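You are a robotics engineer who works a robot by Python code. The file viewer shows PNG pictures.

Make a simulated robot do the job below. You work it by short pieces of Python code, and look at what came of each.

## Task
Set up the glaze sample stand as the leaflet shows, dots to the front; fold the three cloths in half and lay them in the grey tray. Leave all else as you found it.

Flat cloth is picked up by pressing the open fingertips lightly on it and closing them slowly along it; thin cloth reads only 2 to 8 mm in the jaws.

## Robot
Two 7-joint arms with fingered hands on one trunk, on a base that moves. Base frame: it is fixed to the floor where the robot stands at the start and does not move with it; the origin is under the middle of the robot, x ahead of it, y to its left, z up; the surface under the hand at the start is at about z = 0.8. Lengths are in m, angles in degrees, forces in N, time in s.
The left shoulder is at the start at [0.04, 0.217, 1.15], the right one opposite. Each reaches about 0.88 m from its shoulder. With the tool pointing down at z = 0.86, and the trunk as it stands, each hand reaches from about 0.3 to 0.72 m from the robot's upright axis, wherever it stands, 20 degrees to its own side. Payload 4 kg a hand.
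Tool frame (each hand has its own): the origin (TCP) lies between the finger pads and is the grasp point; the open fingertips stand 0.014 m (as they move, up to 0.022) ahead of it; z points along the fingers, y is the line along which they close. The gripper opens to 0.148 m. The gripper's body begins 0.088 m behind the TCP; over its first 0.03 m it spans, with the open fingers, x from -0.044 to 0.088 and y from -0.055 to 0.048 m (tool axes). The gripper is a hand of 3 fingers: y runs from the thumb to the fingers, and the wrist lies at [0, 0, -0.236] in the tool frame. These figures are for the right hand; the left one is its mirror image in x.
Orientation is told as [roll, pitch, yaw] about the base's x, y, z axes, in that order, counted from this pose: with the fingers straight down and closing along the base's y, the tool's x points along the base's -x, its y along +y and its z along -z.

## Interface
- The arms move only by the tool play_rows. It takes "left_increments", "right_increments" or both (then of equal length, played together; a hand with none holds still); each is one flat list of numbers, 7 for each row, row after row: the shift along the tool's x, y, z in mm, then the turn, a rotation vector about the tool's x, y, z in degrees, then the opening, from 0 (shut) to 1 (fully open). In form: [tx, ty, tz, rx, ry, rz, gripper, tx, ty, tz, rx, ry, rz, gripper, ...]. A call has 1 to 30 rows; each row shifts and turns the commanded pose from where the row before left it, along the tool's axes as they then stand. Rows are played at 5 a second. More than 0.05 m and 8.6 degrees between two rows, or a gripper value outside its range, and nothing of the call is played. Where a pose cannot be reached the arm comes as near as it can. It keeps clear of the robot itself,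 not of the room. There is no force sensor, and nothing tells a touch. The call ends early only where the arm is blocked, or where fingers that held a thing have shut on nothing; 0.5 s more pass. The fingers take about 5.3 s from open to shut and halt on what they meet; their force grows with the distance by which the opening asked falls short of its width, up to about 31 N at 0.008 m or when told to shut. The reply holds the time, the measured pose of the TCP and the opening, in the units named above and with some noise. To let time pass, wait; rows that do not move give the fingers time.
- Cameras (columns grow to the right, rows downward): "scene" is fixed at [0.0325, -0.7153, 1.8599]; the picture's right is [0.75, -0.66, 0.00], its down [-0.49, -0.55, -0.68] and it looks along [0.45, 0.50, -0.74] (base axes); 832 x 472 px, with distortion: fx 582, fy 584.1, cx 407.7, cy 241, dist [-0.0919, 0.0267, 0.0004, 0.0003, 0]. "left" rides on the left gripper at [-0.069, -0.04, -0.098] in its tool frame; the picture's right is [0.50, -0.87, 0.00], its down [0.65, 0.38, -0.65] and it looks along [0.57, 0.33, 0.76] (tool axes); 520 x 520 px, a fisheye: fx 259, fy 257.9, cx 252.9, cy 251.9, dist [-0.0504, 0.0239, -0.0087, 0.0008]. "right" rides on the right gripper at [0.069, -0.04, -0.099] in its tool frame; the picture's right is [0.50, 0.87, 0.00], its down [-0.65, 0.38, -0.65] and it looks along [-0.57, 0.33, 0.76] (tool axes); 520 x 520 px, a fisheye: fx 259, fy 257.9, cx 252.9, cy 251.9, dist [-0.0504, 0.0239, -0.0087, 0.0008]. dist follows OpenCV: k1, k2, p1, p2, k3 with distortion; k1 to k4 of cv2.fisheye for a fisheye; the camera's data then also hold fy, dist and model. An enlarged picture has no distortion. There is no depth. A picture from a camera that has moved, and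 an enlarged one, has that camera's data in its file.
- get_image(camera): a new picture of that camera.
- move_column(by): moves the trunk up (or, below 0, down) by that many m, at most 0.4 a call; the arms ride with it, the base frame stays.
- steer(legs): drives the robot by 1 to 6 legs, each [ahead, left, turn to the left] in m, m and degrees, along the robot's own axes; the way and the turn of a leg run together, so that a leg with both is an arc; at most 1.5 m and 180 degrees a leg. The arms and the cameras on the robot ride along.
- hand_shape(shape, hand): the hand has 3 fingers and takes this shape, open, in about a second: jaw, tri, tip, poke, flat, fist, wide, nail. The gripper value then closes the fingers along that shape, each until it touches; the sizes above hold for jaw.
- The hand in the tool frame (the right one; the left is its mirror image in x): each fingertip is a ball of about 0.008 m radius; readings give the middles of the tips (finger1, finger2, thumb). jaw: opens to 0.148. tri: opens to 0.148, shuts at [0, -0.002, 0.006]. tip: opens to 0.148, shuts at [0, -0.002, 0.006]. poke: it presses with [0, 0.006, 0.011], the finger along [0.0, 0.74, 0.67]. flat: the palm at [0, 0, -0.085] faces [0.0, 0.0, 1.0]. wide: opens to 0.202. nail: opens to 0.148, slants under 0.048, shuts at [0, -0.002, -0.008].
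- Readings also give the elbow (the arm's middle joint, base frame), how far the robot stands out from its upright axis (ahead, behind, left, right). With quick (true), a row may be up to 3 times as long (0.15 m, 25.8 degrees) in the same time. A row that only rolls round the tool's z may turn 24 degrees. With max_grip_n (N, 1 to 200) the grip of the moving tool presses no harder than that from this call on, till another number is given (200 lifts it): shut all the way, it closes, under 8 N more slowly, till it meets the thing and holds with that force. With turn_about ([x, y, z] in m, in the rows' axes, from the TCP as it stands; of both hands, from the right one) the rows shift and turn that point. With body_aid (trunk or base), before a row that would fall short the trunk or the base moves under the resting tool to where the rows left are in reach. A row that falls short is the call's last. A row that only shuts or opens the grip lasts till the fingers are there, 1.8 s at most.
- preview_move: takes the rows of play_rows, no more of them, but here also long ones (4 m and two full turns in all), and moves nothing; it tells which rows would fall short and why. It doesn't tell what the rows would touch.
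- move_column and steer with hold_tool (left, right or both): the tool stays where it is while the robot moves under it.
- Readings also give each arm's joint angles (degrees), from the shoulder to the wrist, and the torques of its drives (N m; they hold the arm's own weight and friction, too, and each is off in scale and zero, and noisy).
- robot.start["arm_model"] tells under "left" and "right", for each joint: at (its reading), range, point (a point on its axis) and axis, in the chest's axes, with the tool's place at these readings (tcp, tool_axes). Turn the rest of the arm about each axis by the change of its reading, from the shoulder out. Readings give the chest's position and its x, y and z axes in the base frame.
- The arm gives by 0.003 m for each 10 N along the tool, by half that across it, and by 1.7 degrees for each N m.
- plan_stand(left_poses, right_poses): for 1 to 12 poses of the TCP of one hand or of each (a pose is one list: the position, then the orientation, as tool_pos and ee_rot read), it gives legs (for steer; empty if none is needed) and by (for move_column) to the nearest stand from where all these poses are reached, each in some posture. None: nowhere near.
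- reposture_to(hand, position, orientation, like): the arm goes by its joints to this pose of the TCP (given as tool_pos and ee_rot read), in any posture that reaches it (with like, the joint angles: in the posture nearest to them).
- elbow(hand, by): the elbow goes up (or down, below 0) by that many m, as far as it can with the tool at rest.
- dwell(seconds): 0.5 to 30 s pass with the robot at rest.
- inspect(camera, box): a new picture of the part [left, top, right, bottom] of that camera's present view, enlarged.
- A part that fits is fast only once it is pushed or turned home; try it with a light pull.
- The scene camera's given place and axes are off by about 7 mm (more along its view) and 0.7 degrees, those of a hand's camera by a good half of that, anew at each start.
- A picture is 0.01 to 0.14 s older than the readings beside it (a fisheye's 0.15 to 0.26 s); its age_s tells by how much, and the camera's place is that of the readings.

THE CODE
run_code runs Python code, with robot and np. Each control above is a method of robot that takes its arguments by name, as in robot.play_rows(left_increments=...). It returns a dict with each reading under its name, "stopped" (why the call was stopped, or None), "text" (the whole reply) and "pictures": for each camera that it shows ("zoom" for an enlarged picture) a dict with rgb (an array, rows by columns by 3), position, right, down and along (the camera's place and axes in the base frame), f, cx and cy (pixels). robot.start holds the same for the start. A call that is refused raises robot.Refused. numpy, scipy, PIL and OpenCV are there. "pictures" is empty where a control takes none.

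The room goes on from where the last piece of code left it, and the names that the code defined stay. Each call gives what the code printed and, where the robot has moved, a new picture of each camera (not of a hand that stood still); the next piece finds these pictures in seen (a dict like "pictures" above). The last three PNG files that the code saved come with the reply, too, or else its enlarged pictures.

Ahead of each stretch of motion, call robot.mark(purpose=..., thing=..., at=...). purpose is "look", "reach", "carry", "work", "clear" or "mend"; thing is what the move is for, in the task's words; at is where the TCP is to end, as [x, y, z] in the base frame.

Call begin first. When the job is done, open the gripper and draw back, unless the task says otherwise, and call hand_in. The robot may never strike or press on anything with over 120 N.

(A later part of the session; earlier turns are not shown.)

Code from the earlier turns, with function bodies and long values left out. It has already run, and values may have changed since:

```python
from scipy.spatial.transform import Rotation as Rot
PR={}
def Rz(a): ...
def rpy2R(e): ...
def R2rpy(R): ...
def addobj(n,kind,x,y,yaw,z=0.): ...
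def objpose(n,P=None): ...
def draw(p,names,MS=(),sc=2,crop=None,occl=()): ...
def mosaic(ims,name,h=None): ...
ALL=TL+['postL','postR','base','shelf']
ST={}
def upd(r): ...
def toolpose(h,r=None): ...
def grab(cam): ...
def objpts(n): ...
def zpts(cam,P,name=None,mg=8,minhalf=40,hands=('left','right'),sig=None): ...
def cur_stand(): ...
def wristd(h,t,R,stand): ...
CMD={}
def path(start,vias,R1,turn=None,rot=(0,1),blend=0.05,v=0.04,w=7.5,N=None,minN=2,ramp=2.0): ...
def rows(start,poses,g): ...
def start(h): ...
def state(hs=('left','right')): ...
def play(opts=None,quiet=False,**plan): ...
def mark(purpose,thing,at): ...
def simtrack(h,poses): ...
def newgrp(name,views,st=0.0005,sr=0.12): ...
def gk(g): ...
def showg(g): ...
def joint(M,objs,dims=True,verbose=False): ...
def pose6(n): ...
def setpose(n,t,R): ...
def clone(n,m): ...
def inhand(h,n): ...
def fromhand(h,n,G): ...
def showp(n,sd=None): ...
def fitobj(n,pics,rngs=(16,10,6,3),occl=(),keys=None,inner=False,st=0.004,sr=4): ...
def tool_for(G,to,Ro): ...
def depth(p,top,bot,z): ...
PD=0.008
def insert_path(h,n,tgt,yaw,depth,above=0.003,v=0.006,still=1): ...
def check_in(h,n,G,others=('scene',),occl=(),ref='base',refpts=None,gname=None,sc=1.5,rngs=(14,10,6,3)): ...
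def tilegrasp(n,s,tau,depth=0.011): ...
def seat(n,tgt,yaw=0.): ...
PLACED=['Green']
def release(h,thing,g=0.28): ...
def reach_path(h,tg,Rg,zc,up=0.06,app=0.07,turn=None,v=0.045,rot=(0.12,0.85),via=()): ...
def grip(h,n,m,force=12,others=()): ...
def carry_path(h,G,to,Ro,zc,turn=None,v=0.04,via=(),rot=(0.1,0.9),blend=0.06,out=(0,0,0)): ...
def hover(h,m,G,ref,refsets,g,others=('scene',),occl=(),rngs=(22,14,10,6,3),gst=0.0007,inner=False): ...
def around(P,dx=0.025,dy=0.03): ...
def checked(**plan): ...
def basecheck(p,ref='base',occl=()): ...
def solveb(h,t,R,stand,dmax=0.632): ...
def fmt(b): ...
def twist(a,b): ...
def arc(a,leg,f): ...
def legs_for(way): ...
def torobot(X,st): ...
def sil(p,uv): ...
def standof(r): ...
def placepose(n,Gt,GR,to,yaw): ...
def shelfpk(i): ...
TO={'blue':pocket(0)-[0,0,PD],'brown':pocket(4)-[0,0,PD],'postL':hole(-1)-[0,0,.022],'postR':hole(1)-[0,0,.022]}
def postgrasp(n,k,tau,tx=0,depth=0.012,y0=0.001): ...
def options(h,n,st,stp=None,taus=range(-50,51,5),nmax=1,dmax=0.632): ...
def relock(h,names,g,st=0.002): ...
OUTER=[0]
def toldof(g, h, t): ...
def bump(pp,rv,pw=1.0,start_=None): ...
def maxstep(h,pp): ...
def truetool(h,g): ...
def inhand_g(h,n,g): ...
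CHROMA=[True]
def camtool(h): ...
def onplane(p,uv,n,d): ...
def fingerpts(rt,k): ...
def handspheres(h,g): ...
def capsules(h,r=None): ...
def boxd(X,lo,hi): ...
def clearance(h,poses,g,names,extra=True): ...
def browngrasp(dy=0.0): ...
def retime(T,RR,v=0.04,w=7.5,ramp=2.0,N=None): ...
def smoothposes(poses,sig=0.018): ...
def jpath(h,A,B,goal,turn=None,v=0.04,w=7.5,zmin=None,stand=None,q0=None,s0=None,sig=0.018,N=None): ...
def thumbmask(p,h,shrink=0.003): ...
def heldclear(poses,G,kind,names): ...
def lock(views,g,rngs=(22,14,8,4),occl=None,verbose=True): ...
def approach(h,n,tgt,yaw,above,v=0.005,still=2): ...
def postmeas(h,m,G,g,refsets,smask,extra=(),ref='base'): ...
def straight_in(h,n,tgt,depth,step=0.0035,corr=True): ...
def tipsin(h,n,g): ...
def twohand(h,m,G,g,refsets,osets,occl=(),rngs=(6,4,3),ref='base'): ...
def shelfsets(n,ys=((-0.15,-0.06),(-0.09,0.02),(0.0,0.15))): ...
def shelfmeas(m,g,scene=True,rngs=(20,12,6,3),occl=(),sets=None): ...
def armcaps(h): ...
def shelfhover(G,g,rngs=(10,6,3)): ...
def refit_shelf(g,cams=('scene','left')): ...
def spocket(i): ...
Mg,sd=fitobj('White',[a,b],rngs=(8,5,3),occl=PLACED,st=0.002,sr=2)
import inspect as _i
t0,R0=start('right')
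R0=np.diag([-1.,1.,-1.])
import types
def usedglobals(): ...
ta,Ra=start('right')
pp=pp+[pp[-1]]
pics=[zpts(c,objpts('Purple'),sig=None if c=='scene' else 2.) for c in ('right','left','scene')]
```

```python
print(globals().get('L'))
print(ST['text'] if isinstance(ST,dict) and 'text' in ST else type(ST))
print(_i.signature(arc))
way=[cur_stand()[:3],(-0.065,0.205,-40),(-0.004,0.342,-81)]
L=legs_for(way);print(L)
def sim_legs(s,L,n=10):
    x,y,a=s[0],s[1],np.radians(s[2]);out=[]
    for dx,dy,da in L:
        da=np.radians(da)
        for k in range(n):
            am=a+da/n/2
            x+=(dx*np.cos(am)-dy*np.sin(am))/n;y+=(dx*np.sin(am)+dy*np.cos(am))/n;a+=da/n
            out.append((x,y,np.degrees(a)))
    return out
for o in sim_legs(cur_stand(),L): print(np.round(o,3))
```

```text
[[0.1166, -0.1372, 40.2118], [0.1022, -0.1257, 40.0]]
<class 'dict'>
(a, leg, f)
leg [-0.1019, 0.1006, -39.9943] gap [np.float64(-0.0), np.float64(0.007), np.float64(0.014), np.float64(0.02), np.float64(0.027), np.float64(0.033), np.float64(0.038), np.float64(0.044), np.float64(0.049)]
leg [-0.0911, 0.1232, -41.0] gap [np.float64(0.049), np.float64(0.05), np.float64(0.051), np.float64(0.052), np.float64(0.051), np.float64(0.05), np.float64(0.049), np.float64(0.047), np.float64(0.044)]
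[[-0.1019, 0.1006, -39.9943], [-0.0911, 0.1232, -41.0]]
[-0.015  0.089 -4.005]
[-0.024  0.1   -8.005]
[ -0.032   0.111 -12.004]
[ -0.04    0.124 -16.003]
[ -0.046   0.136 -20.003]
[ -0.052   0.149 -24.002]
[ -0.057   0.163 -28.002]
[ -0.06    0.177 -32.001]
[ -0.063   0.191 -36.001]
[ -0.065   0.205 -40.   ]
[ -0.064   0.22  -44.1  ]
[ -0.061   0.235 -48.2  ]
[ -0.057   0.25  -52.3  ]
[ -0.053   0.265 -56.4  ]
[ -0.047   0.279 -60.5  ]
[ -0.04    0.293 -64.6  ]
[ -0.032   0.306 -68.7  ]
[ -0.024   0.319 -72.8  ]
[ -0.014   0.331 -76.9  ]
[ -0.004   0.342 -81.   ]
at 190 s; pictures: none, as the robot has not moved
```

```python
mark('reach','black glaze sample',[0.86,0.18,0.86])
r=upd(robot.steer(legs=L));CMD.clear()
state();print(cur_stand())
for n in('black','orange'):
    for l in options('left',n,cur_stand(),nmax=3): print(l)
```

```text
left [ 0.4888 -0.0596  1.0396] [0.2, 0.1, 5.4] open 0.0427 q [115.9, 62.1, -104.5, 91.5, -119.7, 121.6, -17.3] elbow [0.548, 0.213, 1.233]
   tips [[-25.5, 14.8, 6.2], [24.3, 13.9, 6.1], [-0.2, -28.7, 6.0]] tq [20.42, -5.75, 6.19, -0.52, 0.12, -0.02, -0.11]
right [ 0.0299 -0.0354  1.0748] [-0.1, 0.1, 9.4] open 0.0427 q [106.1, 18.2, -78.3, 112.5, -112.2, 122.9, 55.0] elbow [-0.242, -0.083, 1.258]
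   tips [[25.2, 14.1, 5.8], [-25.2, 15.4, 6.1], [0.0, -29.2, 6.5]] tq [15.15, -0.46, 4.35, -2.16, 0.12, 0.42, 0.01]
t 195.1 base [-0.0068, 0.3423, -80.4] chest [-0.004, 0.3381, 1.153] stopped None
(np.float64(-0.004849184711134491), np.float64(0.3431288055566283), np.float64(-80.41522090754664), np.float64(0.0038000000000000256))
   black s-1 tau-20 yaw55->89 pick 0.086 d0.63 [82, 75, -101, 37, -124, 92, -16] place 0.079 d0.41 [111, 55, -111, 112, -111, 123, 91]
   black s-1 tau-20 yaw55->-91 pick 0.086 d0.63 [82, 75, -101, 37, -124, 92, -16] place 0.013 d0.29 [86, 82, -75, 139, -125, 98, -73]
   black s-1 tau-25 yaw55->89 pick 0.090 d0.63 [83, 74, -104, 39, -128, 93, -12] place 0.082 d0.43 [111, 53, -114, 108, -110, 125, 88]
   black s-1 tau-30 yaw54->88 pick 0.081 d0.62 [84, 73, -108, 40, -131, 94, -9] place 0.075 d0.45 [112, 50, -117, 104, -108, 128, 84]
   orange s-1 tau5 yaw119->-90 pick 0.094 d0.63 [67, 93, -92, 40, -93, 82, 30] place 0.012 d0.29 [97, 83, -84, 139, -116, 122, -84]
   orange s-1 tau10 yaw119->-89 pick 0.111 d0.62 [70, 97, -96, 46, -87, 75, 33] place 0.020 d0.31 [101, 80, -90, 136, -115, 125, -85]
   orange s-1 tau15 yaw120->-89 pick 0.115 d0.61 [75, 101, -101, 52, -83, 68, 36] place 0.029 d0.32 [105, 77, -96, 133, -114, 127, -87]
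at 195 s; pictures: scene, right, left
```

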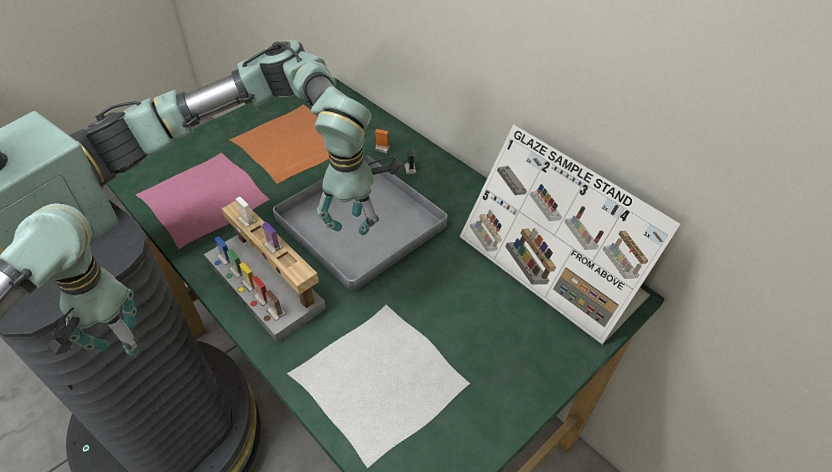

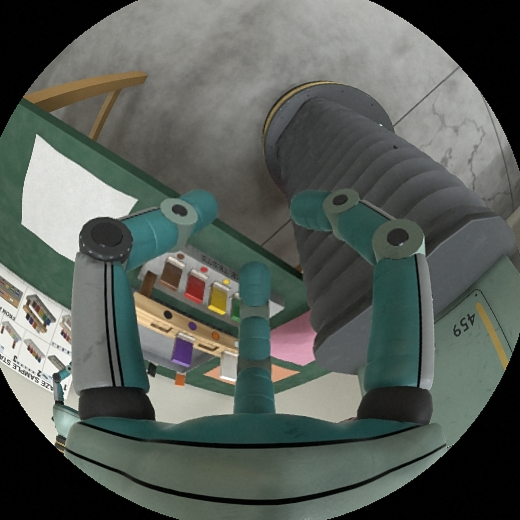

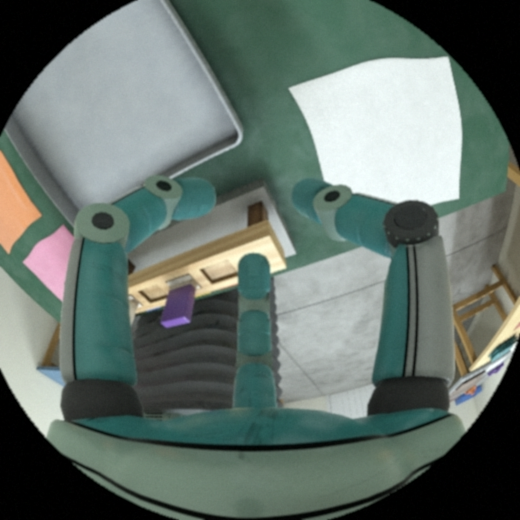

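```python
tg,Rg=tilegrasp('black',-1,-22);print(tg,R2rpy(Rg),wristd('left',tg,Rg,cur_stand()))
tpre=tg-Rg[:,2]*0.05
ta,Ra=start('left')
pp=path((ta,Ra),[np.array([0.75,0.135,0.99]),tg-Rg[:,2]*0.09,tpre],Rg,rot=(0.0,0.8),blend=0.06,v=0.045)
pp=pp+[pp[-1]]*2
for t,R in pp: print(np.round(t,3),np.round(R2rpy(R),1),round(wristd('left',t,R,cur_stand()),3))
print(clearance('left',pp,0.28,PLACED+['black','orange']));checked(left=(pp,0.28))
```

```text
[0.8573 0.1804 0.8548] [ -3.3    -22.      56.1236] 0.6286498086382007
[ 0.497 -0.053  1.038] [ 0.1 -0.2  6.2] 0.498
[ 0.523 -0.034  1.033] [-0.  -1.6  9.2] 0.494
[ 0.557 -0.009  1.027] [-0.4 -4.  14.7] 0.491
[0.591 0.017 1.02 ] [-0.8 -6.8 21.1] 0.49
[0.623 0.04  1.014] [-1.3 -9.7 27.8] 0.494
[0.654 0.063 1.008] [ -1.7 -12.6  34.4] 0.501
[0.686 0.087 1.002] [ -2.2 -15.5  41.1] 0.512
[0.72  0.112 0.995] [ -2.7 -18.3  47.6] 0.529
[0.756 0.132 0.983] [ -3.1 -20.6  52.9] 0.552
[0.793 0.145 0.964] [ -3.3 -22.   56.1] 0.579
[0.825 0.155 0.937] [ -3.3 -22.   56.1] 0.604
[0.841 0.163 0.911] [ -3.3 -22.   56.1] 0.616
[0.844 0.166 0.901] [ -3.3 -22.   56.1] 0.618
[0.844 0.166 0.901] [ -3.3 -22.   56.1] 0.618
[0.844 0.166 0.901] [ -3.3 -22.   56.1] 0.618
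{'black': 25}
sim left: margin 11 selfclear 0.214 err 0.0000 q [  96.   76. -110.   45. -133.  101.  -15.]
preview 15 rows: every row is in reach
left fingertips at the last pose, as now bent (base frame): [[0.846, 0.196, 0.904], [0.821, 0.157, 0.886], [0.869, 0.152, 0.897]]
at 195 s; pictures: scene
```

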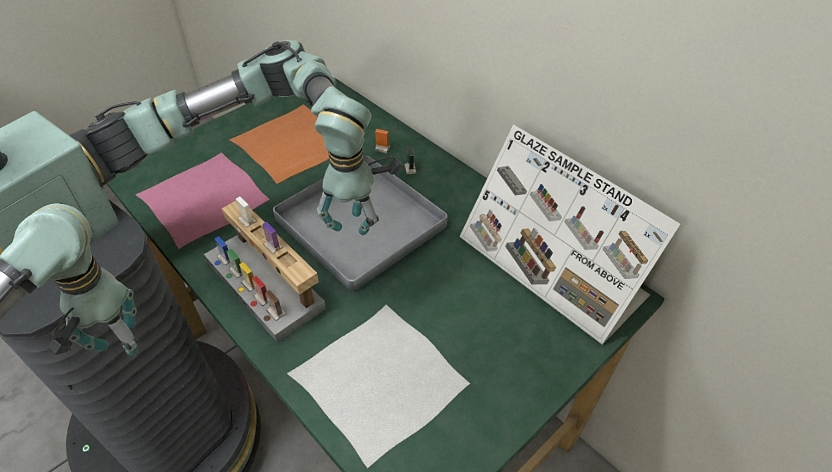

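```python
mark('reach','black glaze sample',tg)
play(left=(pp,0.28))
CHROMA[0]=False;OUTER[0]=0
out=relock('left',['black','orange'],'gL28')
print(type(out))
print(toldof('gL28','left',tg)-tg)
```

```text
left [0.844  0.1667 0.9015] [-3.3, -21.8, 56.1] open 0.0427 q [99.3, 77.6, -112.6, 47.2, -132.8, 101.5, -14.4] elbow [0.577, 0.293, 1.159] err [-0.5  0.2  0.5] [-0.17  0.11 -0.02]
   tips [[-25.5, 14.8, 6.2], [24.3, 13.9, 6.1], [-0.2, -28.7, 6.0]] tq [14.03, -3.26, 3.73, -0.73, -0.42, -0.05, -0.13]
t 198.8 base [-0.0068, 0.3424, -80.4] chest [-0.0033, 0.3387, 1.1529] stopped None
black@z342:154/0.40 orange@z343:153/0.13
gL28 [ 0.73 -0.05 -0.99] [-0.02  0.   -0.01]
<class 'list'>
[-0.0007  0.0001  0.001 ]
at 199 s; pictures: scene, left, m1.png
```

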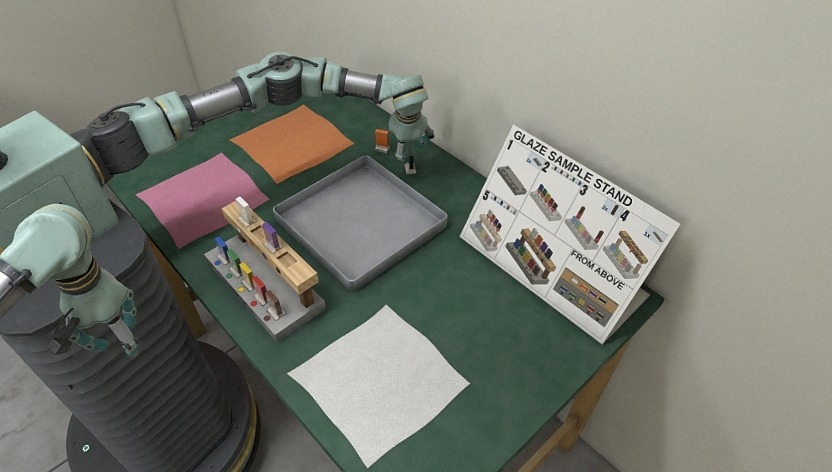

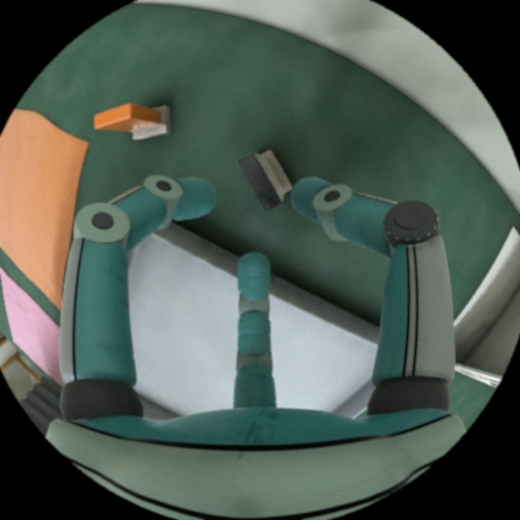

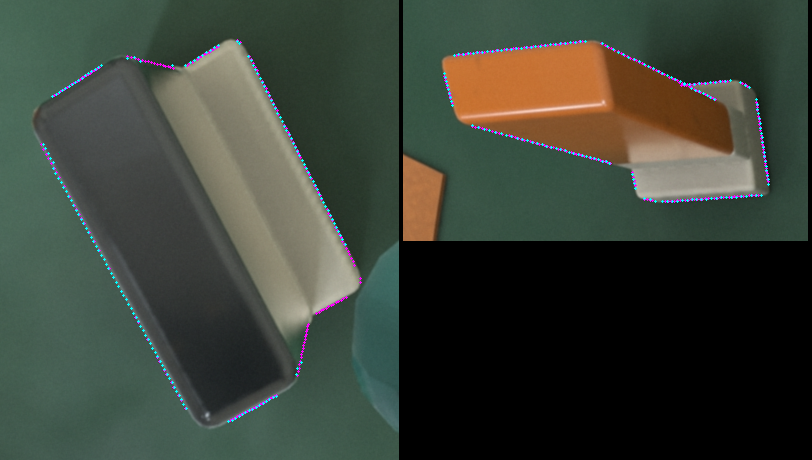

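```python
tt=toldof('gL28','left',tg)
pp=path(start('left'),[tt],Rg,v=0.02,ramp=1.0);pp=pp+[pp[-1]]
print(clearance('left',pp,0.28,['black','orange']));checked(left=(pp,0.28))
mark('reach','black glaze sample',tt)
play(left=(pp,0.28),quiet=True)
G,im=grip('left','black','k1')
```

```text
{'black': 7, 'tray': 7}
sim left: margin 34 selfclear 0.228 err 0.0000 q [  85.   75. -106.   39. -124.   92.  -14.]
preview 5 rows: every row is in reach
left fingertips at the last pose, as now bent (base frame): [[0.858, 0.21, 0.859], [0.833, 0.171, 0.84], [0.881, 0.165, 0.852]]
left [0.8559 0.1805 0.856 ] [-3.2, -21.8, 56.0] open 0.0136 q [88.3, 76.1, -110.3, 40.9, -123.1, 91.3, -12.9] elbow [0.575, 0.284, 1.14] err [ 0.  -0.4  0.4] [0. 0. 0.]
   tips [[-6.2, 6.5, 4.7], [5.6, 5.4, 4.0], [-0.8, -17.4, 6.6]] tq [14.48, -0.42, 4.08, -1.53, -0.51, -0.11, -0.13]
t 202.2 base [-0.0068, 0.3424, -80.4] chest [-0.0031, 0.3386, 1.1529] stopped None
k1@z345:183/0.16
black: [862.01 177.05 801.13] yaw -33.88 tilt 0.00 0.00
k1: [861.28 177.99 801.3 ] yaw -33.87 tilt 1.60 0.41 sd 0.14 0.12 0.55 0.30 0.17 0.24
G [19.5 -3.  51.4]
at 202 s; pictures: scene, left, 661_zoom.png
```

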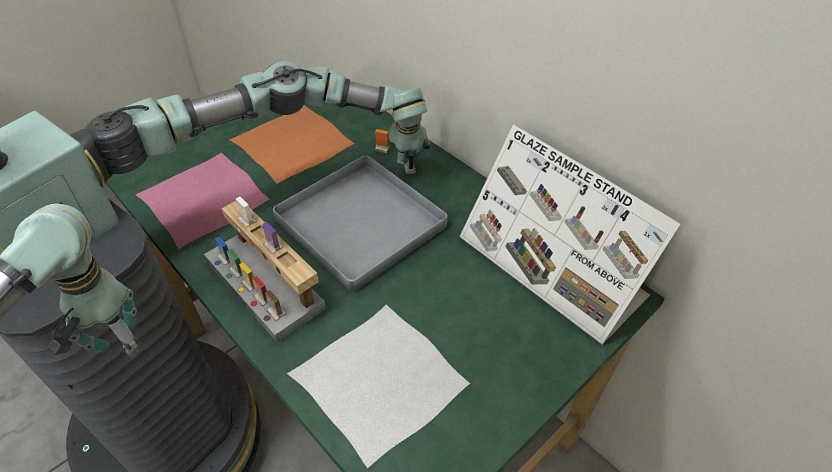

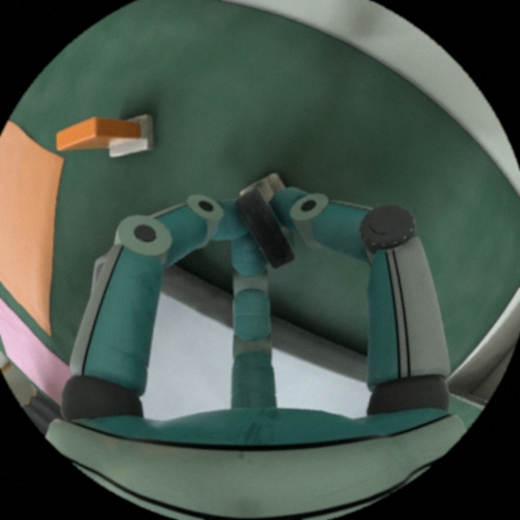

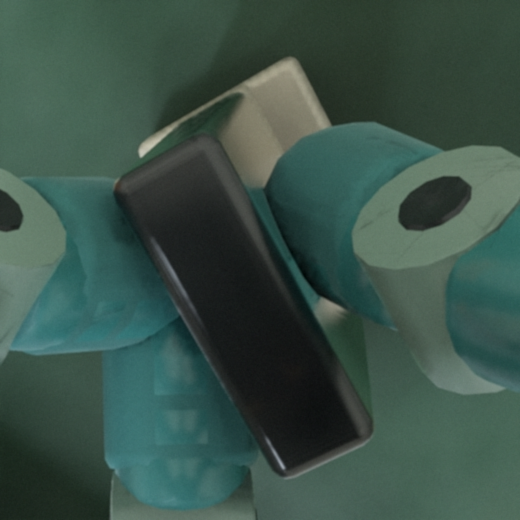

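```python
CMD['left']=toolpose('left')
Ro=Rz(PR['Shelf.a'])
tp,Rp=tool_for(G,spocket(3)+[0,0,0.011],Ro);print(tp,R2rpy(Rp))
ta,Ra=start('left')
pp=path((ta,Ra),[ta+[-0.012,0,0.085],np.array([0.47,0.035,1.03]),tp+[0,0,0.032],tp],Rp,rot=(0.1,0.85),blend=0.05,v=0.04)
pp=pp+[pp[-1]]*2
for t,R in pp: print(np.round(t,3),np.round(R2rpy(R),1),round(wristd('left',t,R,cur_stand()),3),np.round(t+R@G[0],3))
print(clearance('left',pp,0.1,PLACED+['orange']),heldclear(pp,G,'tile',PLACED+['orange']));checked(left=(pp,0))
```

```text
[0.3718 0.0342 0.997 ] [ -4.5218 -20.6934  90.3259]
[0.855 0.18  0.866] [ -3.2 -21.8  56. ] 0.624 [0.86  0.178 0.811]
[0.85  0.18  0.896] [ -3.2 -21.8  56. ] 0.618 [0.856 0.178 0.841]
[0.834 0.176 0.931] [ -3.2 -21.8  56.9] 0.605 [0.84  0.174 0.877]
[0.802 0.164 0.951] [ -3.3 -21.7  59.1] 0.583 [0.808 0.162 0.896]
[0.766 0.15  0.96 ] [ -3.4 -21.6  62. ] 0.561 [0.771 0.148 0.905]
[0.729 0.136 0.968] [ -3.6 -21.5  65.3] 0.541 [0.735 0.134 0.914]
[0.693 0.122 0.977] [ -3.7 -21.4  68.9] 0.523 [0.699 0.12  0.922]
[0.657 0.108 0.986] [ -3.8 -21.3  72.7] 0.508 [0.663 0.106 0.931]
[0.62  0.093 0.994] [ -4.  -21.1  76.5] 0.495 [0.627 0.092 0.94 ]
[0.584 0.079 1.003] [ -4.1 -21.   80.2] 0.484 [0.59  0.078 0.948]
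[0.547 0.065 1.012] [ -4.3 -20.9  83.6] 0.475 [0.554 0.064 0.957]
[0.511 0.051 1.02 ] [ -4.4 -20.8  86.5] 0.468 [0.518 0.05  0.966]
[0.473 0.04  1.027] [ -4.5 -20.7  89. ] 0.46 [0.48  0.04  0.972]
[0.434 0.035 1.029] [ -4.5 -20.7  90.3] 0.447 [0.441 0.035 0.975]
[0.394 0.034 1.026] [ -4.5 -20.7  90.3] 0.431 [0.401 0.034 0.971]
[0.373 0.034 1.007] [ -4.5 -20.7  90.3] 0.42 [0.38  0.034 0.952]
[0.372 0.034 0.997] [ -4.5 -20.7  90.3] 0.418 [0.379 0.034 0.942]
[0.372 0.034 0.997] [ -4.5 -20.7  90.3] 0.418 [0.379 0.034 0.942]
[0.372 0.034 0.997] [ -4.5 -20.7  90.3] 0.418 [0.379 0.034 0.942]
{'Purple': 14, 'tray': 20} {'Shelf': 11, 'Purple': 16, 'PostA': 36}
sim left: margin 10 selfclear 0.202 err 0.0000 q [ 113.   54. -110.  112. -112.  128.   90.]
preview 19 rows: every row is in reach
left fingertips at the last pose, as now bent (base frame): [[0.366, 0.04, 0.993], [0.367, 0.029, 0.989], [0.389, 0.035, 0.991]]
at 202 s; pictures: scene
```

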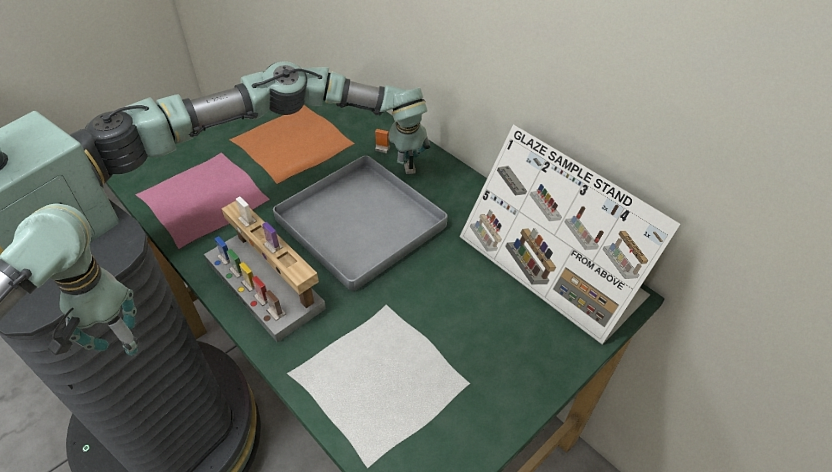

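```python
mark('carry','black glaze sample',tp-[0,0,0.019])
play(left=(pp,0))
out=hover('left','k1',G,'Shelf',[around(spocket(1)),around(spocket(3)),around(spocket(3)+[0,-0.04,0])],'gL29',('scene',))
```

```text
left [0.372  0.0333 0.9949] [-4.7, -20.6, 90.4] open 0.0136 q [104.1, 56.0, -96.7, 112.7, -122.7, 139.9, 84.6] elbow [0.533, 0.167, 1.205] err [ 0.2 -0.9 -2.1] [-0.09 -0.17  0.01]
   tips [[-6.2, 6.5, 4.7], [5.6, 5.4, 4.0], [-0.8, -17.4, 6.6]] tq [19.96, -2.35, 6.1, -0.25, 0.18, 0.23, -0.14]
t 206.7 base [-0.0068, 0.3424, -80.4] chest [-0.0045, 0.3378, 1.1521] stopped None
Shelf@z348:239/0.37 Shelf@z349:95/0.69 Shelf@z350:61/0.10 Shelf@z351:62/0.48
gL29 [-0.86  0.1   0.76] [0.12 0.02 0.06]
k1@z351:167/0.36
k1: [378.18  32.51 936.03] yaw -0.10 tilt 1.86 -0.50
k1@z351:167/0.40 k1@z352:51/1.08
k1: [378.19  32.53 936.42] yaw -0.04 tilt 1.73 -0.43 sd 0.14 0.13 0.53 0.29 0.27 0.20
at 207 s; pictures: scene, left, m1.png
```

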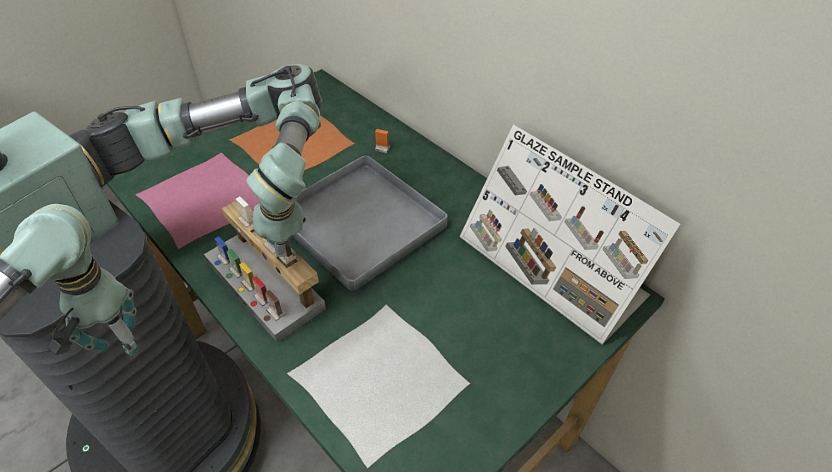

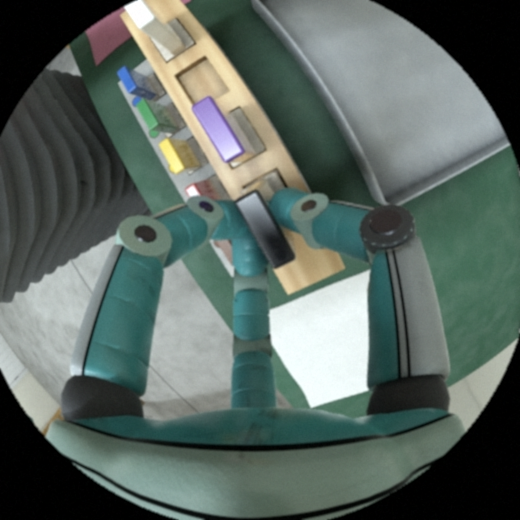

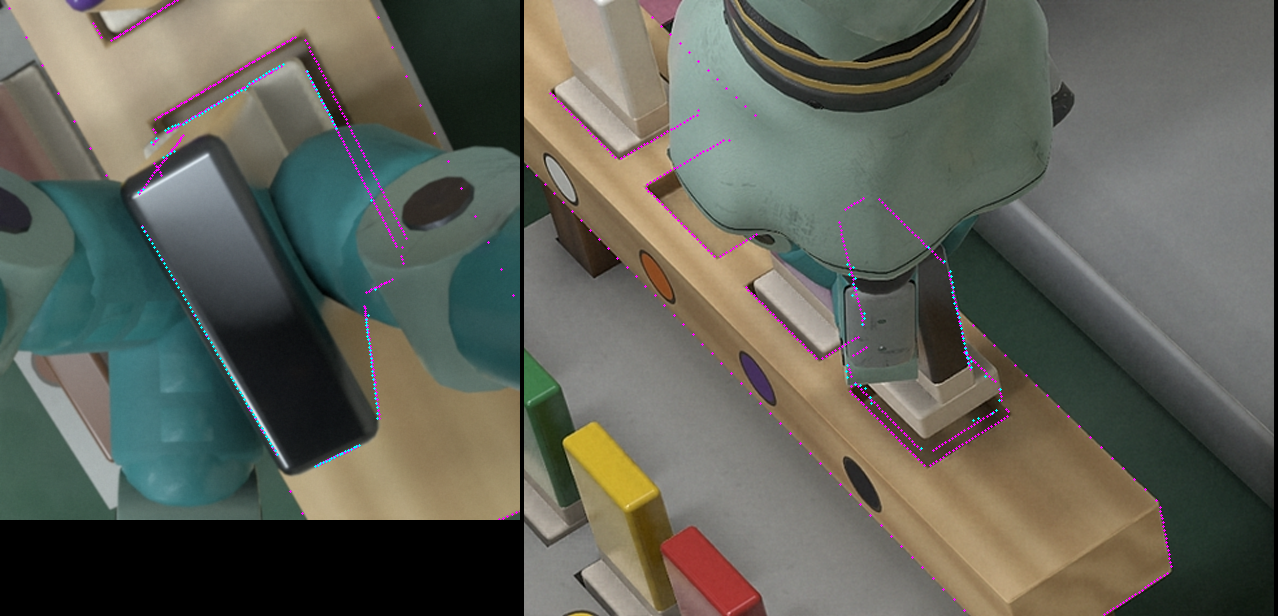

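```python
print(out[0] if not isinstance(out[0],list) else 'list', [type(o) for o in out])
for c in('left','scene','right'): grab(c)
tt_,Rt_=truetool('left','gL29')
P_=tt_+Rt_@G[0];print('from grip',P_*1000,Rot.from_matrix(Rt_@G[1]).as_rotvec(degrees=True))
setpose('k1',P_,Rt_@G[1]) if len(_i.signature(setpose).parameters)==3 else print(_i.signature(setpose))
showp('k1')
pics=[zpts('left',objpts('k1'),sig=2.),zpts('scene',objpts('k1')),zpts('right',objpts('k1'),sig=2.)]
print([ {k:v for k,v in p.items() if k in('grp','cam','g','group')} for p in pics], list(pics[0].keys()))
mosaic([draw(p,['k1','Shelf'],(),2,60) for p in pics],'m1.png')
```

```text
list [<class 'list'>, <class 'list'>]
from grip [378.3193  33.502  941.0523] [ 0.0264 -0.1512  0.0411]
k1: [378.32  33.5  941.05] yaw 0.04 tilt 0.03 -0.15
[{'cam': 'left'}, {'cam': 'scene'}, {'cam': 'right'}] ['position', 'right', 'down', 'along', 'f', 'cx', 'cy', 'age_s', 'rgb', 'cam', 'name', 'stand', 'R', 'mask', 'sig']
at 207 s; pictures: none, as the robot has not moved
```

```python
ims=[draw(p,['k1','Shelf'],(),2,60) for p in pics]
mosaic(ims,'m2.png')
import os;print(os.getcwd(),[ (f,os.path.getmtime(f)) for f in os.listdir('.') if f.startswith('m')])
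```

```text
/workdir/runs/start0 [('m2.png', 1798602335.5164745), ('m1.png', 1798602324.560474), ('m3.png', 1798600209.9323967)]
at 207 s; pictures: none, as the robot has not moved
```

View /workdir/runs/start0/m2.png

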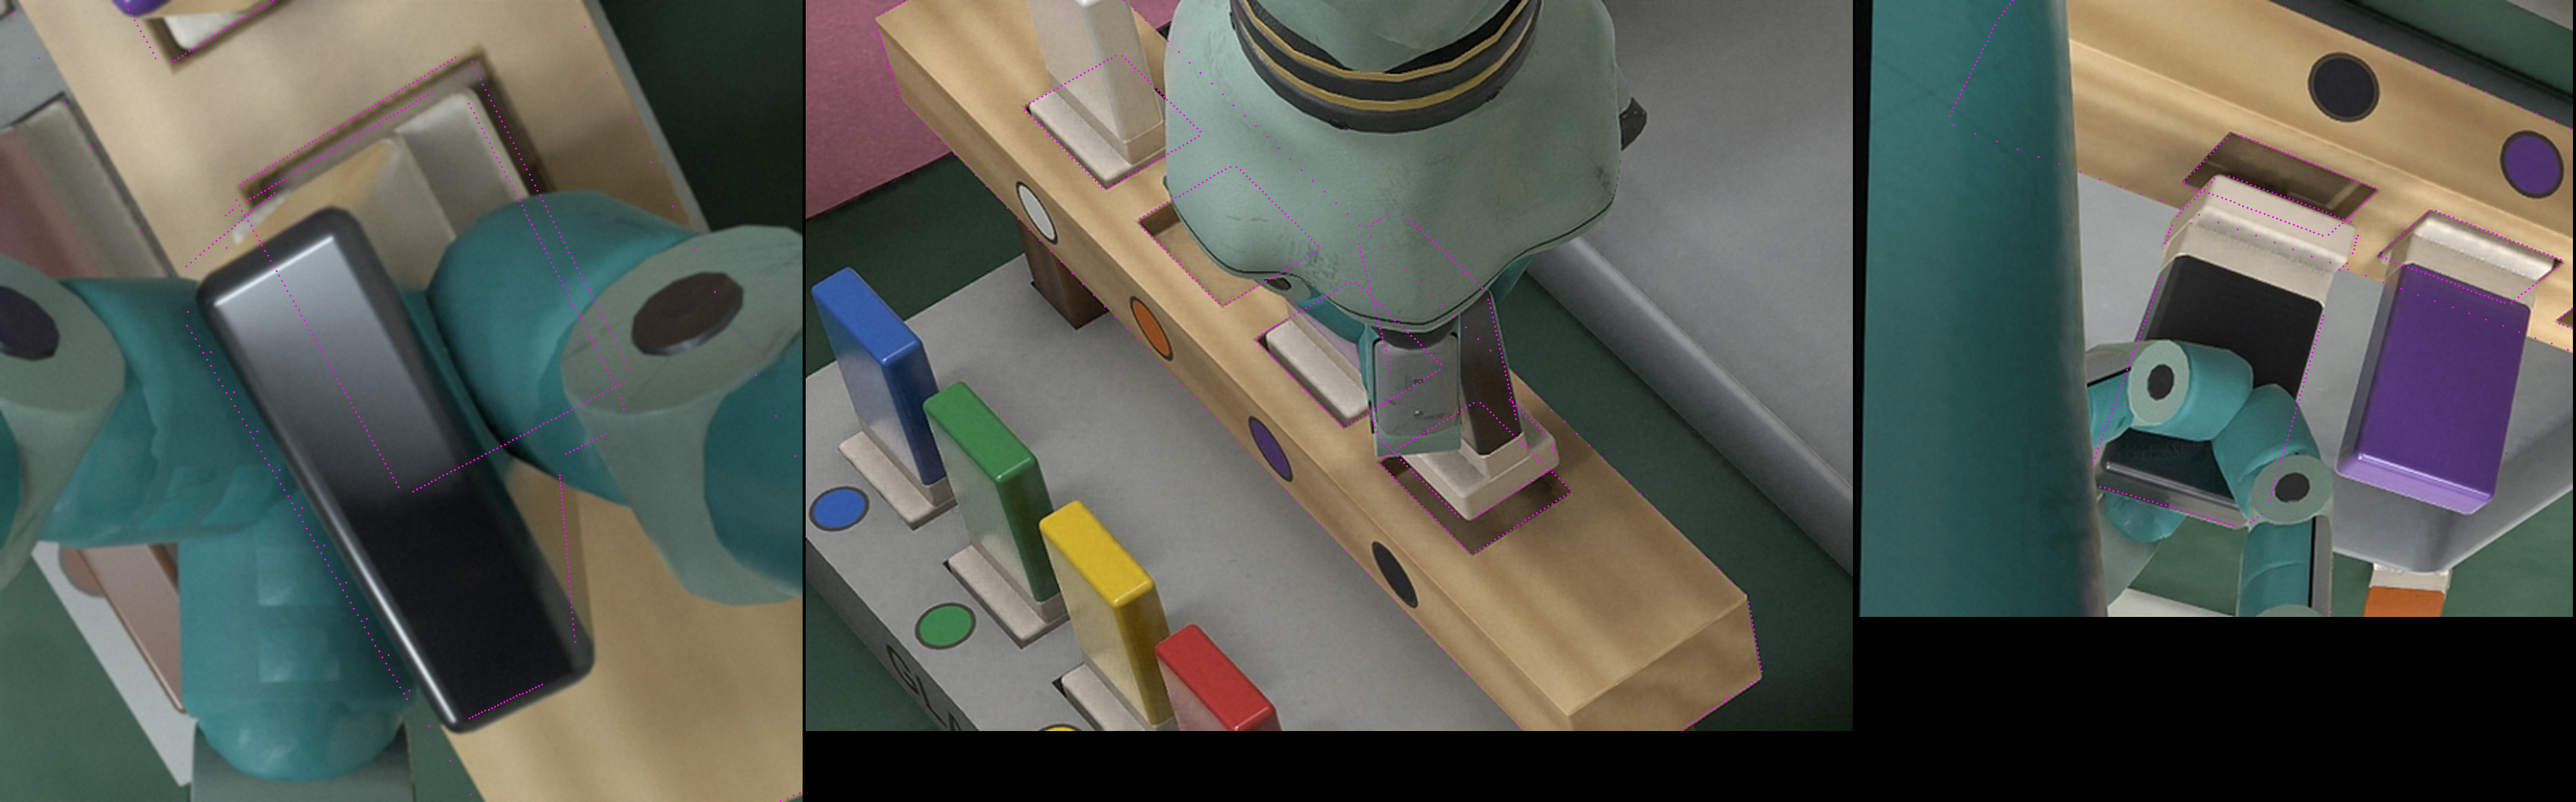

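```python
OUTER[0]=0.3
out=hover('left','k1',G,'Shelf',[around(spocket(1)),around(spocket(3)),around(spocket(3)+[0,-0.04,0])],'gL30',('scene','right'),rngs=(5,4,3))
print(spocket(3))
```

```text
Shelf@z362:238/0.39 Shelf@z363:102/0.78 Shelf@z364:61/0.10 Shelf@z365:62/0.44
gL30 [-0.88  0.11  0.75] [0.11 0.02 0.05]
Shelf@z367:87/0.09
gL30right [ 0.16  0.35 -0.07] [-0.01  0.01  0.01]
k1@z365:147/0.19
k1: [379.72  32.57 940.31] yaw 0.63 tilt -0.56 -0.99
k1@z365:148/0.21 k1@z366:74/0.52 k1@z367:111/0.90
k1: [378.56  32.61 941.46] yaw 0.81 tilt -0.95 0.34 sd 0.12 0.11 0.18 0.28 0.17 0.14
[0.3789 0.034  0.9314]
at 207 s; pictures: m1.png
```

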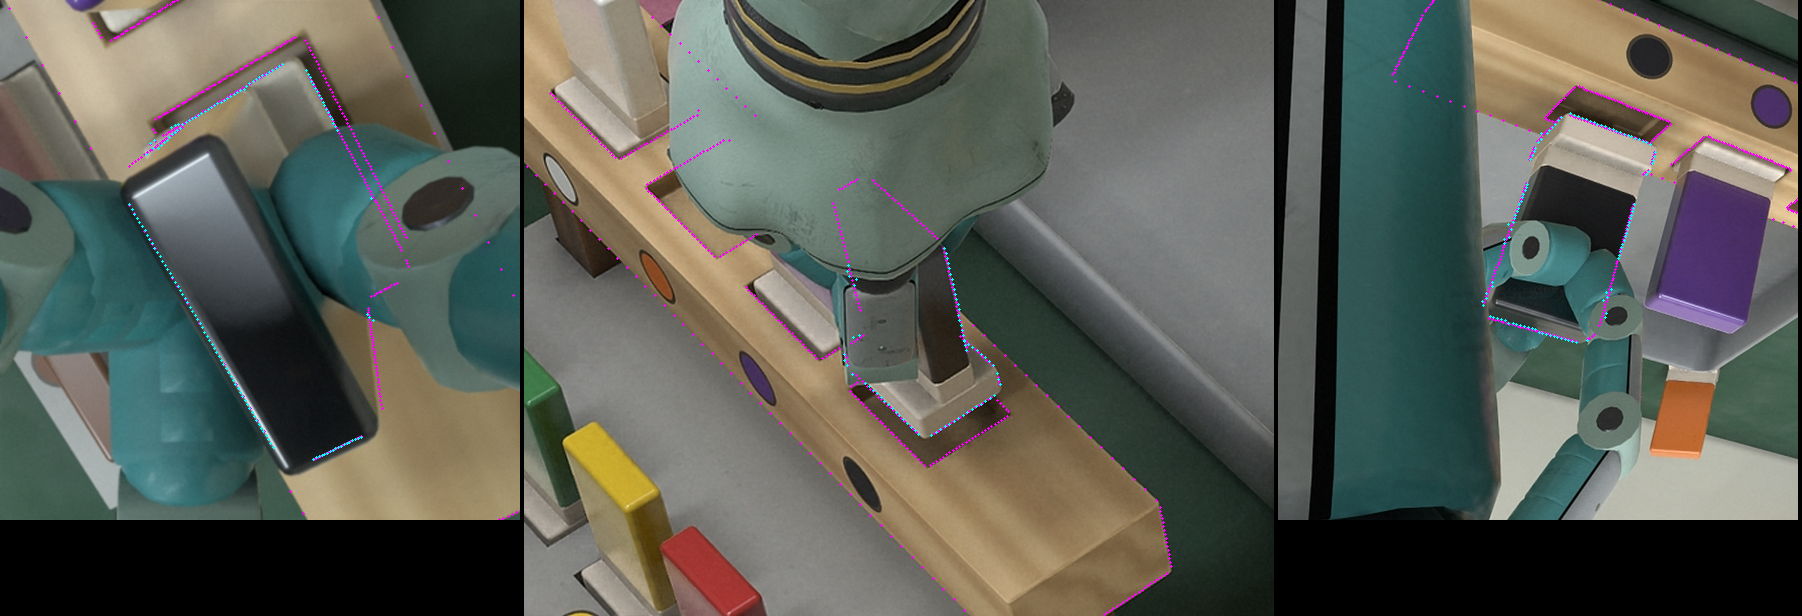

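```python
print([[ (p['cam'],p['name']) for p in o] if isinstance(o[0],dict) else type(o[0]) for o in out])
pics=[o for o in out if isinstance(o[0],dict)][0]
tt_,Rt_=truetool('left','gL30')
for rn in[(14,10,6,3),(10,6,3)]:
    setpose('k1',tt_+Rt_@G[0],Rt_@G[1])
    Mg,sd=fitobj('k1',pics,rngs=rn,st=0.001,sr=1.5);showp('k1',sd)
mosaic([draw(p,['k1'],Mg,2*(1.5 if p['cam']=='scene' else 1),60) for p in pics],'m1.png')
```

```text
Traceback (most recent call last):
  File "code121", line 1, in <module>
    print([[ (p['cam'],p['name']) for p in o] if isinstance(o[0],dict) else type(o[0]) for o in out])
              ~^^^^^^^
KeyError: 'cam'
at 207 s; pictures: none, as the robot has not moved
```

```python
print([[list(p.keys())[:4] if isinstance(p,dict) else type(p) for p in o] for o in out])
pics=[o for o in out if isinstance(o[0],dict) and 'cam' in o[0]][0]
print([(p['cam'],p['name']) for p in pics])
tt_,Rt_=truetool('left','gL30')
for rn in[(14,10,6,3),(10,6,3)]:
    setpose('k1',tt_+Rt_@G[0],Rt_@G[1])
    Mg,sd=fitobj('k1',pics,rngs=rn,st=0.001,sr=1.5);showp('k1',sd)
mosaic([draw(p,['k1'],Mg,1.5*(1.5 if p['cam']=='scene' else 1),60) for p in pics],'m1.png')
```

```text
[[['p', 'n', 'i', 'mode'], ['p', 'n', 'i', 'mode'], ['p', 'n', 'i', 'mode'], ['p', 'n', 'i', 'mode']], [['position', 'right', 'down', 'along'], ['position', 'right', 'down', 'along'], ['position', 'right', 'down', 'along']]]
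[('left', 'z365'), ('scene', 'z366'), ('right', 'z367')]
k1@z365:151/0.70 k1@z366:76/0.56 k1@z367:111/0.69
k1: [378.67  33.19 941.36] yaw 1.64 tilt 0.43 -0.02 sd 0.12 0.11 0.17 0.30 0.17 0.14
k1@z365:155/0.71 k1@z366:76/0.55 k1@z367:112/0.69
k1: [378.67  33.18 941.36] yaw 1.65 tilt 0.41 -0.02 sd 0.12 0.12 0.17 0.30 0.17 0.14
at 207 s; pictures: m1.png
```

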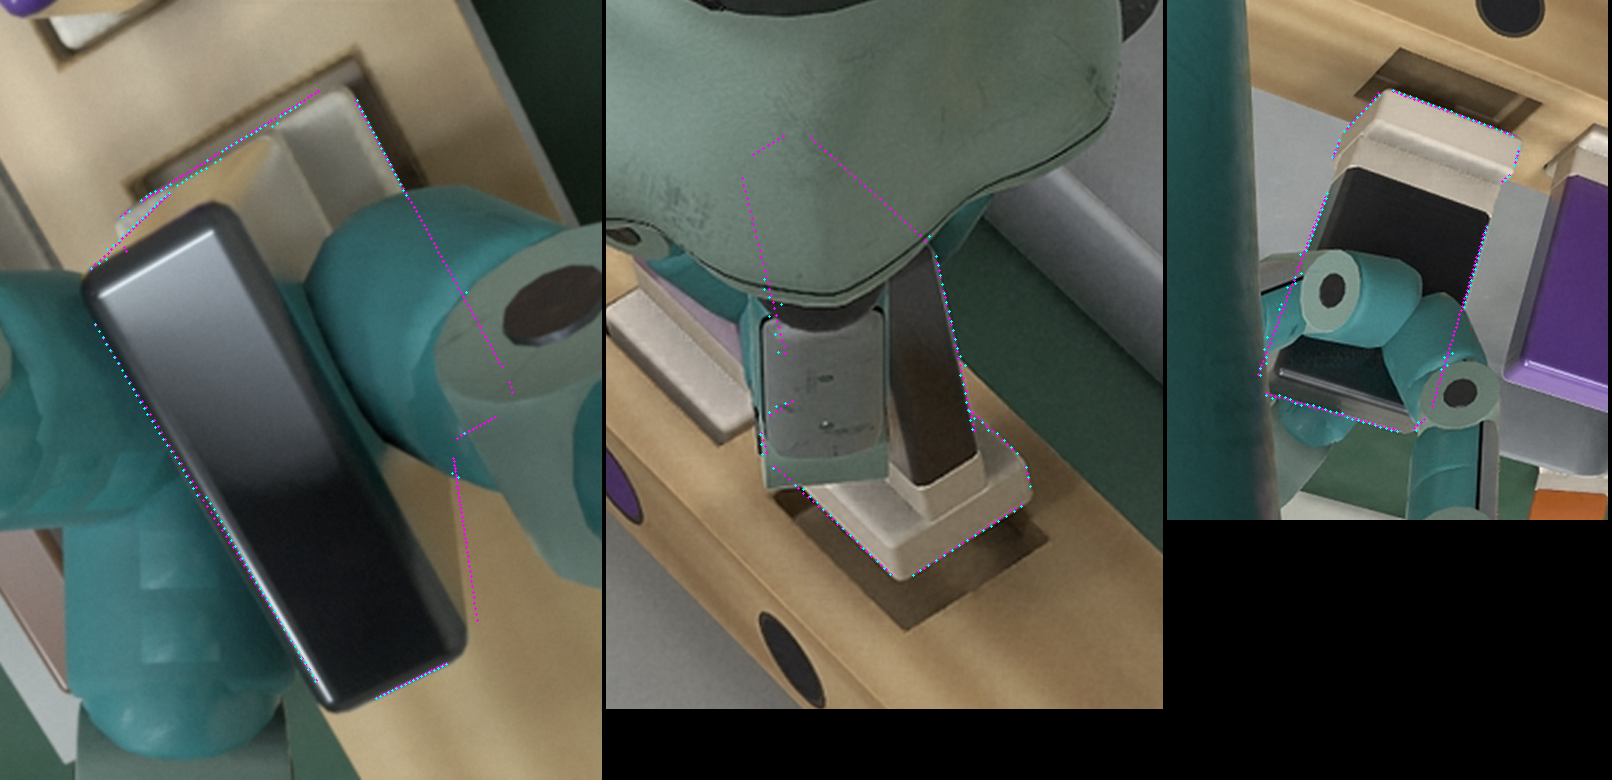

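```python
setpose('k1',np.array([0.37855,0.0331,0.9413]),Rot.from_rotvec([0.1,-0.05,0.35],degrees=True).as_matrix())
pp,G=insert_path('left','k1',spocket(3),PR['Shelf.a'],PD+0.0007)
checked(left=(pp,0))
mark('carry','black glaze sample',pp[-1][0])
play(left=(pp,0))
pics=check_in('left','k1',G,('scene','right'),rngs=(8,5,3))
```

```text
correction [ 0.33  0.94 -9.88] [-0.1   0.05 -0.38]
sim left: margin 28 selfclear 0.204 err 0.0000 q [ 109.   55. -108.  113. -114.  127.   90.]
preview 6 rows: every row is in reach
left fingertips at the last pose, as now bent (base frame): [[0.367, 0.041, 0.974], [0.368, 0.03, 0.97], [0.39, 0.036, 0.972]]
left [0.3722 0.0339 0.9775] [-4.7, -20.6, 90.4] open 0.0136 q [101.3, 56.4, -96.2, 113.4, -123.2, 137.7, 86.3] elbow [0.534, 0.167, 1.1941] err [-0.2 -0.5  1.2] [ 0.1  -0.05  0.38]
   tips [[-5.3, 4.8, 3.9], [5.6, 5.4, 4.0], [-0.8, -17.4, 6.6]] tq [19.06, -2.29, 6.3, -0.33, 0.17, 0.04, -0.2]
t 208.0 base [-0.0068, 0.3424, -80.4] chest [-0.0045, 0.3378, 1.1521] stopped None
k1@z371:185/0.41 k1@z372:66/1.14 k1@z373:92/1.06
k1: [379.56  34.72 923.26] yaw 0.11 tilt 1.78 -0.29 sd 0.14 0.11 0.25 0.34 0.17 0.17
at 208 s; pictures: scene, left, m1.png
```

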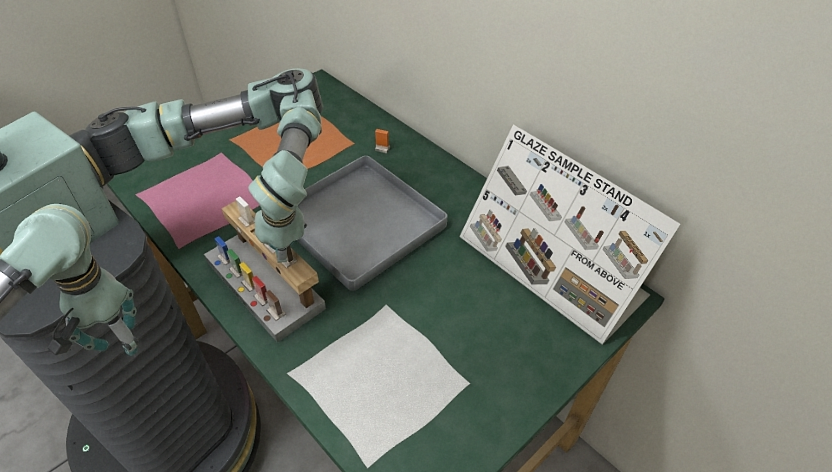

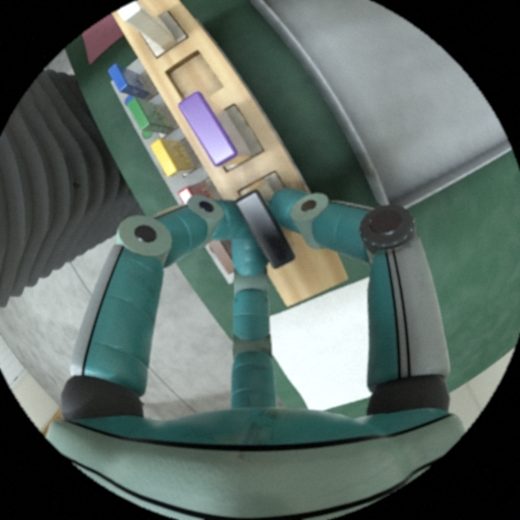

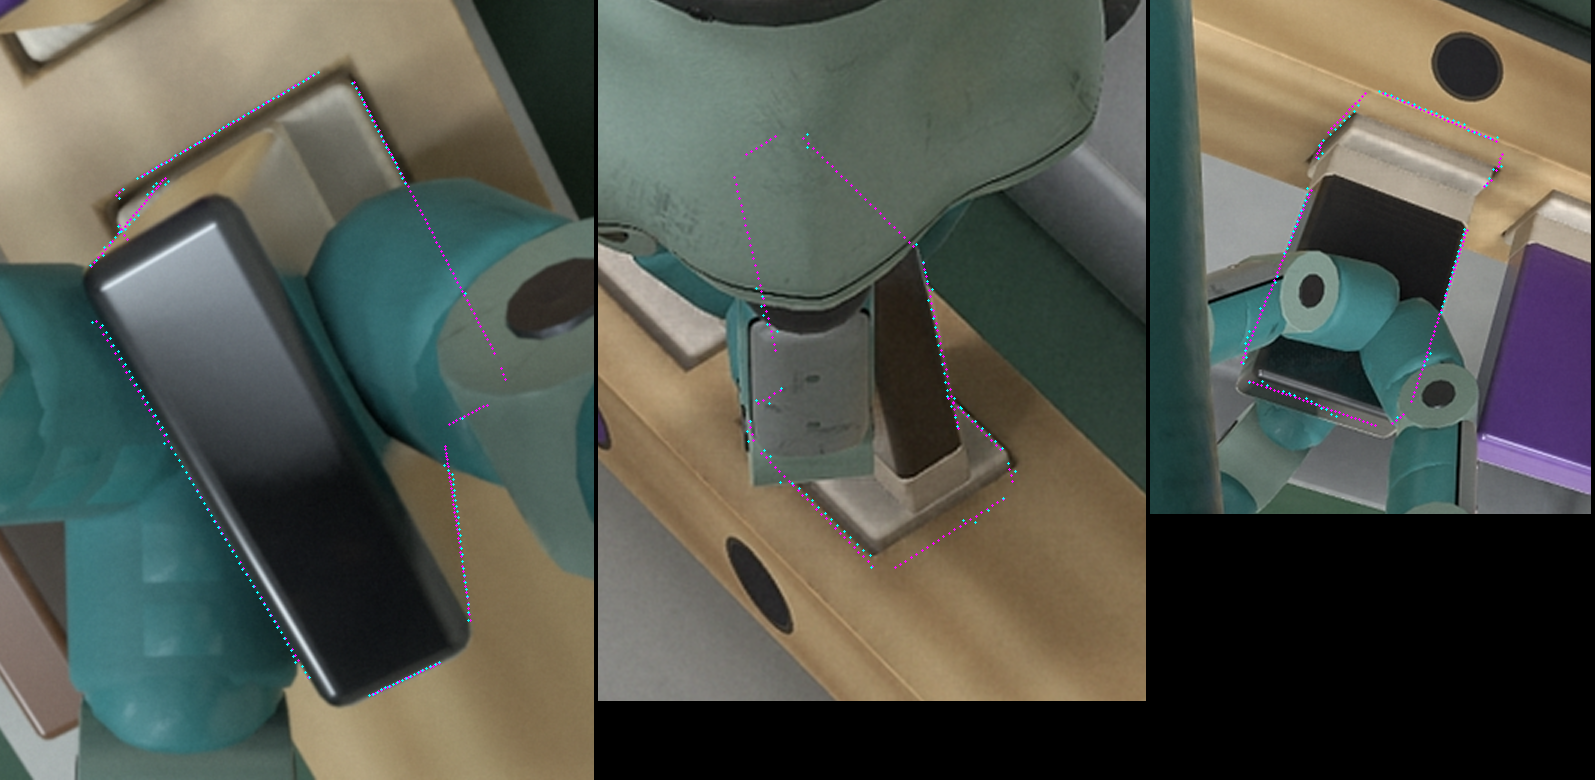

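```python
addobj('Black','tile',*spocket(3)[:2],0.0);seat('Black',spocket(3)-[0,0,PD]);PLACED.append('Black')
if 'black' in ALL: ALL.remove('black')
if 'purple' in ALL: ALL.remove('purple')
for g in(0.2,0.24,0.28): print(g,clearance('left',[start('left')],g,PLACED))
release('left','black glaze sample',0.25)
tg,Rg=tilegrasp('orange',-1,14);print(tg,R2rpy(Rg),wristd('left',tg,Rg,cur_stand()))
tpre=tg-Rg[:,2]*0.05
ta,Ra=start('left')
pp=path((ta,Ra),[ta-Ra[:,2]*0.05,np.array([0.47,0.04,1.045]),np.array([0.77,0.28,0.99]),tg-Rg[:,2]*0.09,tpre],Rg,rot=(0.12,0.85),blend=0.05,v=0.045)
pp=pp+[pp[-1]]*2
for t,R in pp: print(np.round(t,3),np.round(R2rpy(R),1),round(wristd('left',t,R,cur_stand()),3))
print(clearance('left',pp,0.25,PLACED+['orange']));checked(left=(pp,0.25))
```

```text
0.2 {'Black': 3, 'Purple': 8, 'Shelf': 24}
0.24 {'Black': 5, 'Purple': 8, 'Shelf': 23}
0.28 {'Black': 7, 'Purple': 8, 'Shelf': 22}
[0.8587 0.2925 0.8548] [ -3.3     14.     118.7101] 0.6085833527248677
[0.372 0.031 0.986] [ -4.6 -20.5  90. ] 0.418
[0.382 0.024 1.016] [ -4.6 -20.5  90. ] 0.433
[0.42  0.029 1.034] [ -4.6 -20.2  90.3] 0.446
[0.46  0.042 1.04 ] [ -4.5 -18.   92. ] 0.45
[0.498 0.063 1.04 ] [ -4.3 -15.2  94.3] 0.448
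[0.532 0.089 1.034] [ -4.2 -11.9  97.1] 0.443
[0.565 0.116 1.028] [ -4.   -8.2 100.1] 0.441
[0.599 0.143 1.021] [ -3.8  -4.3 103.3] 0.444
[0.632 0.17  1.015] [ -3.7  -0.4 106.6] 0.451
[0.666 0.196 1.009] [ -3.6   3.4 109.8] 0.462
[0.699 0.223 1.003] [ -3.5   6.9 112.8] 0.477
[0.733 0.25  0.997] [ -3.4  10.1 115.4] 0.497
[0.767 0.274 0.987] [ -3.3  12.6 117.5] 0.521
[0.802 0.292 0.969] [ -3.3  14.  118.7] 0.55
[0.834 0.303 0.942] [ -3.3  14.  118.7] 0.58
[0.848 0.304 0.914] [ -3.3  14.  118.7] 0.594
[0.85  0.302 0.903] [ -3.3  14.  118.7] 0.597
[0.85  0.302 0.903] [ -3.3  14.  118.7] 0.597
[0.85  0.302 0.903] [ -3.3  14.  118.7] 0.597
{'Black': 6, 'Purple': 11, 'orange': 25, 'Shelf': 32}
sim left: margin 6 selfclear 0.203 err 0.0001 q [  92.  105.  -96.   56. -109.   87.   35.]
preview 19 rows: every row is in reach
left fingertips at the last pose, as now bent (base frame): [[0.828, 0.315, 0.892], [0.85, 0.275, 0.903], [0.874, 0.315, 0.9]]
at 209 s; pictures: scene, left
```

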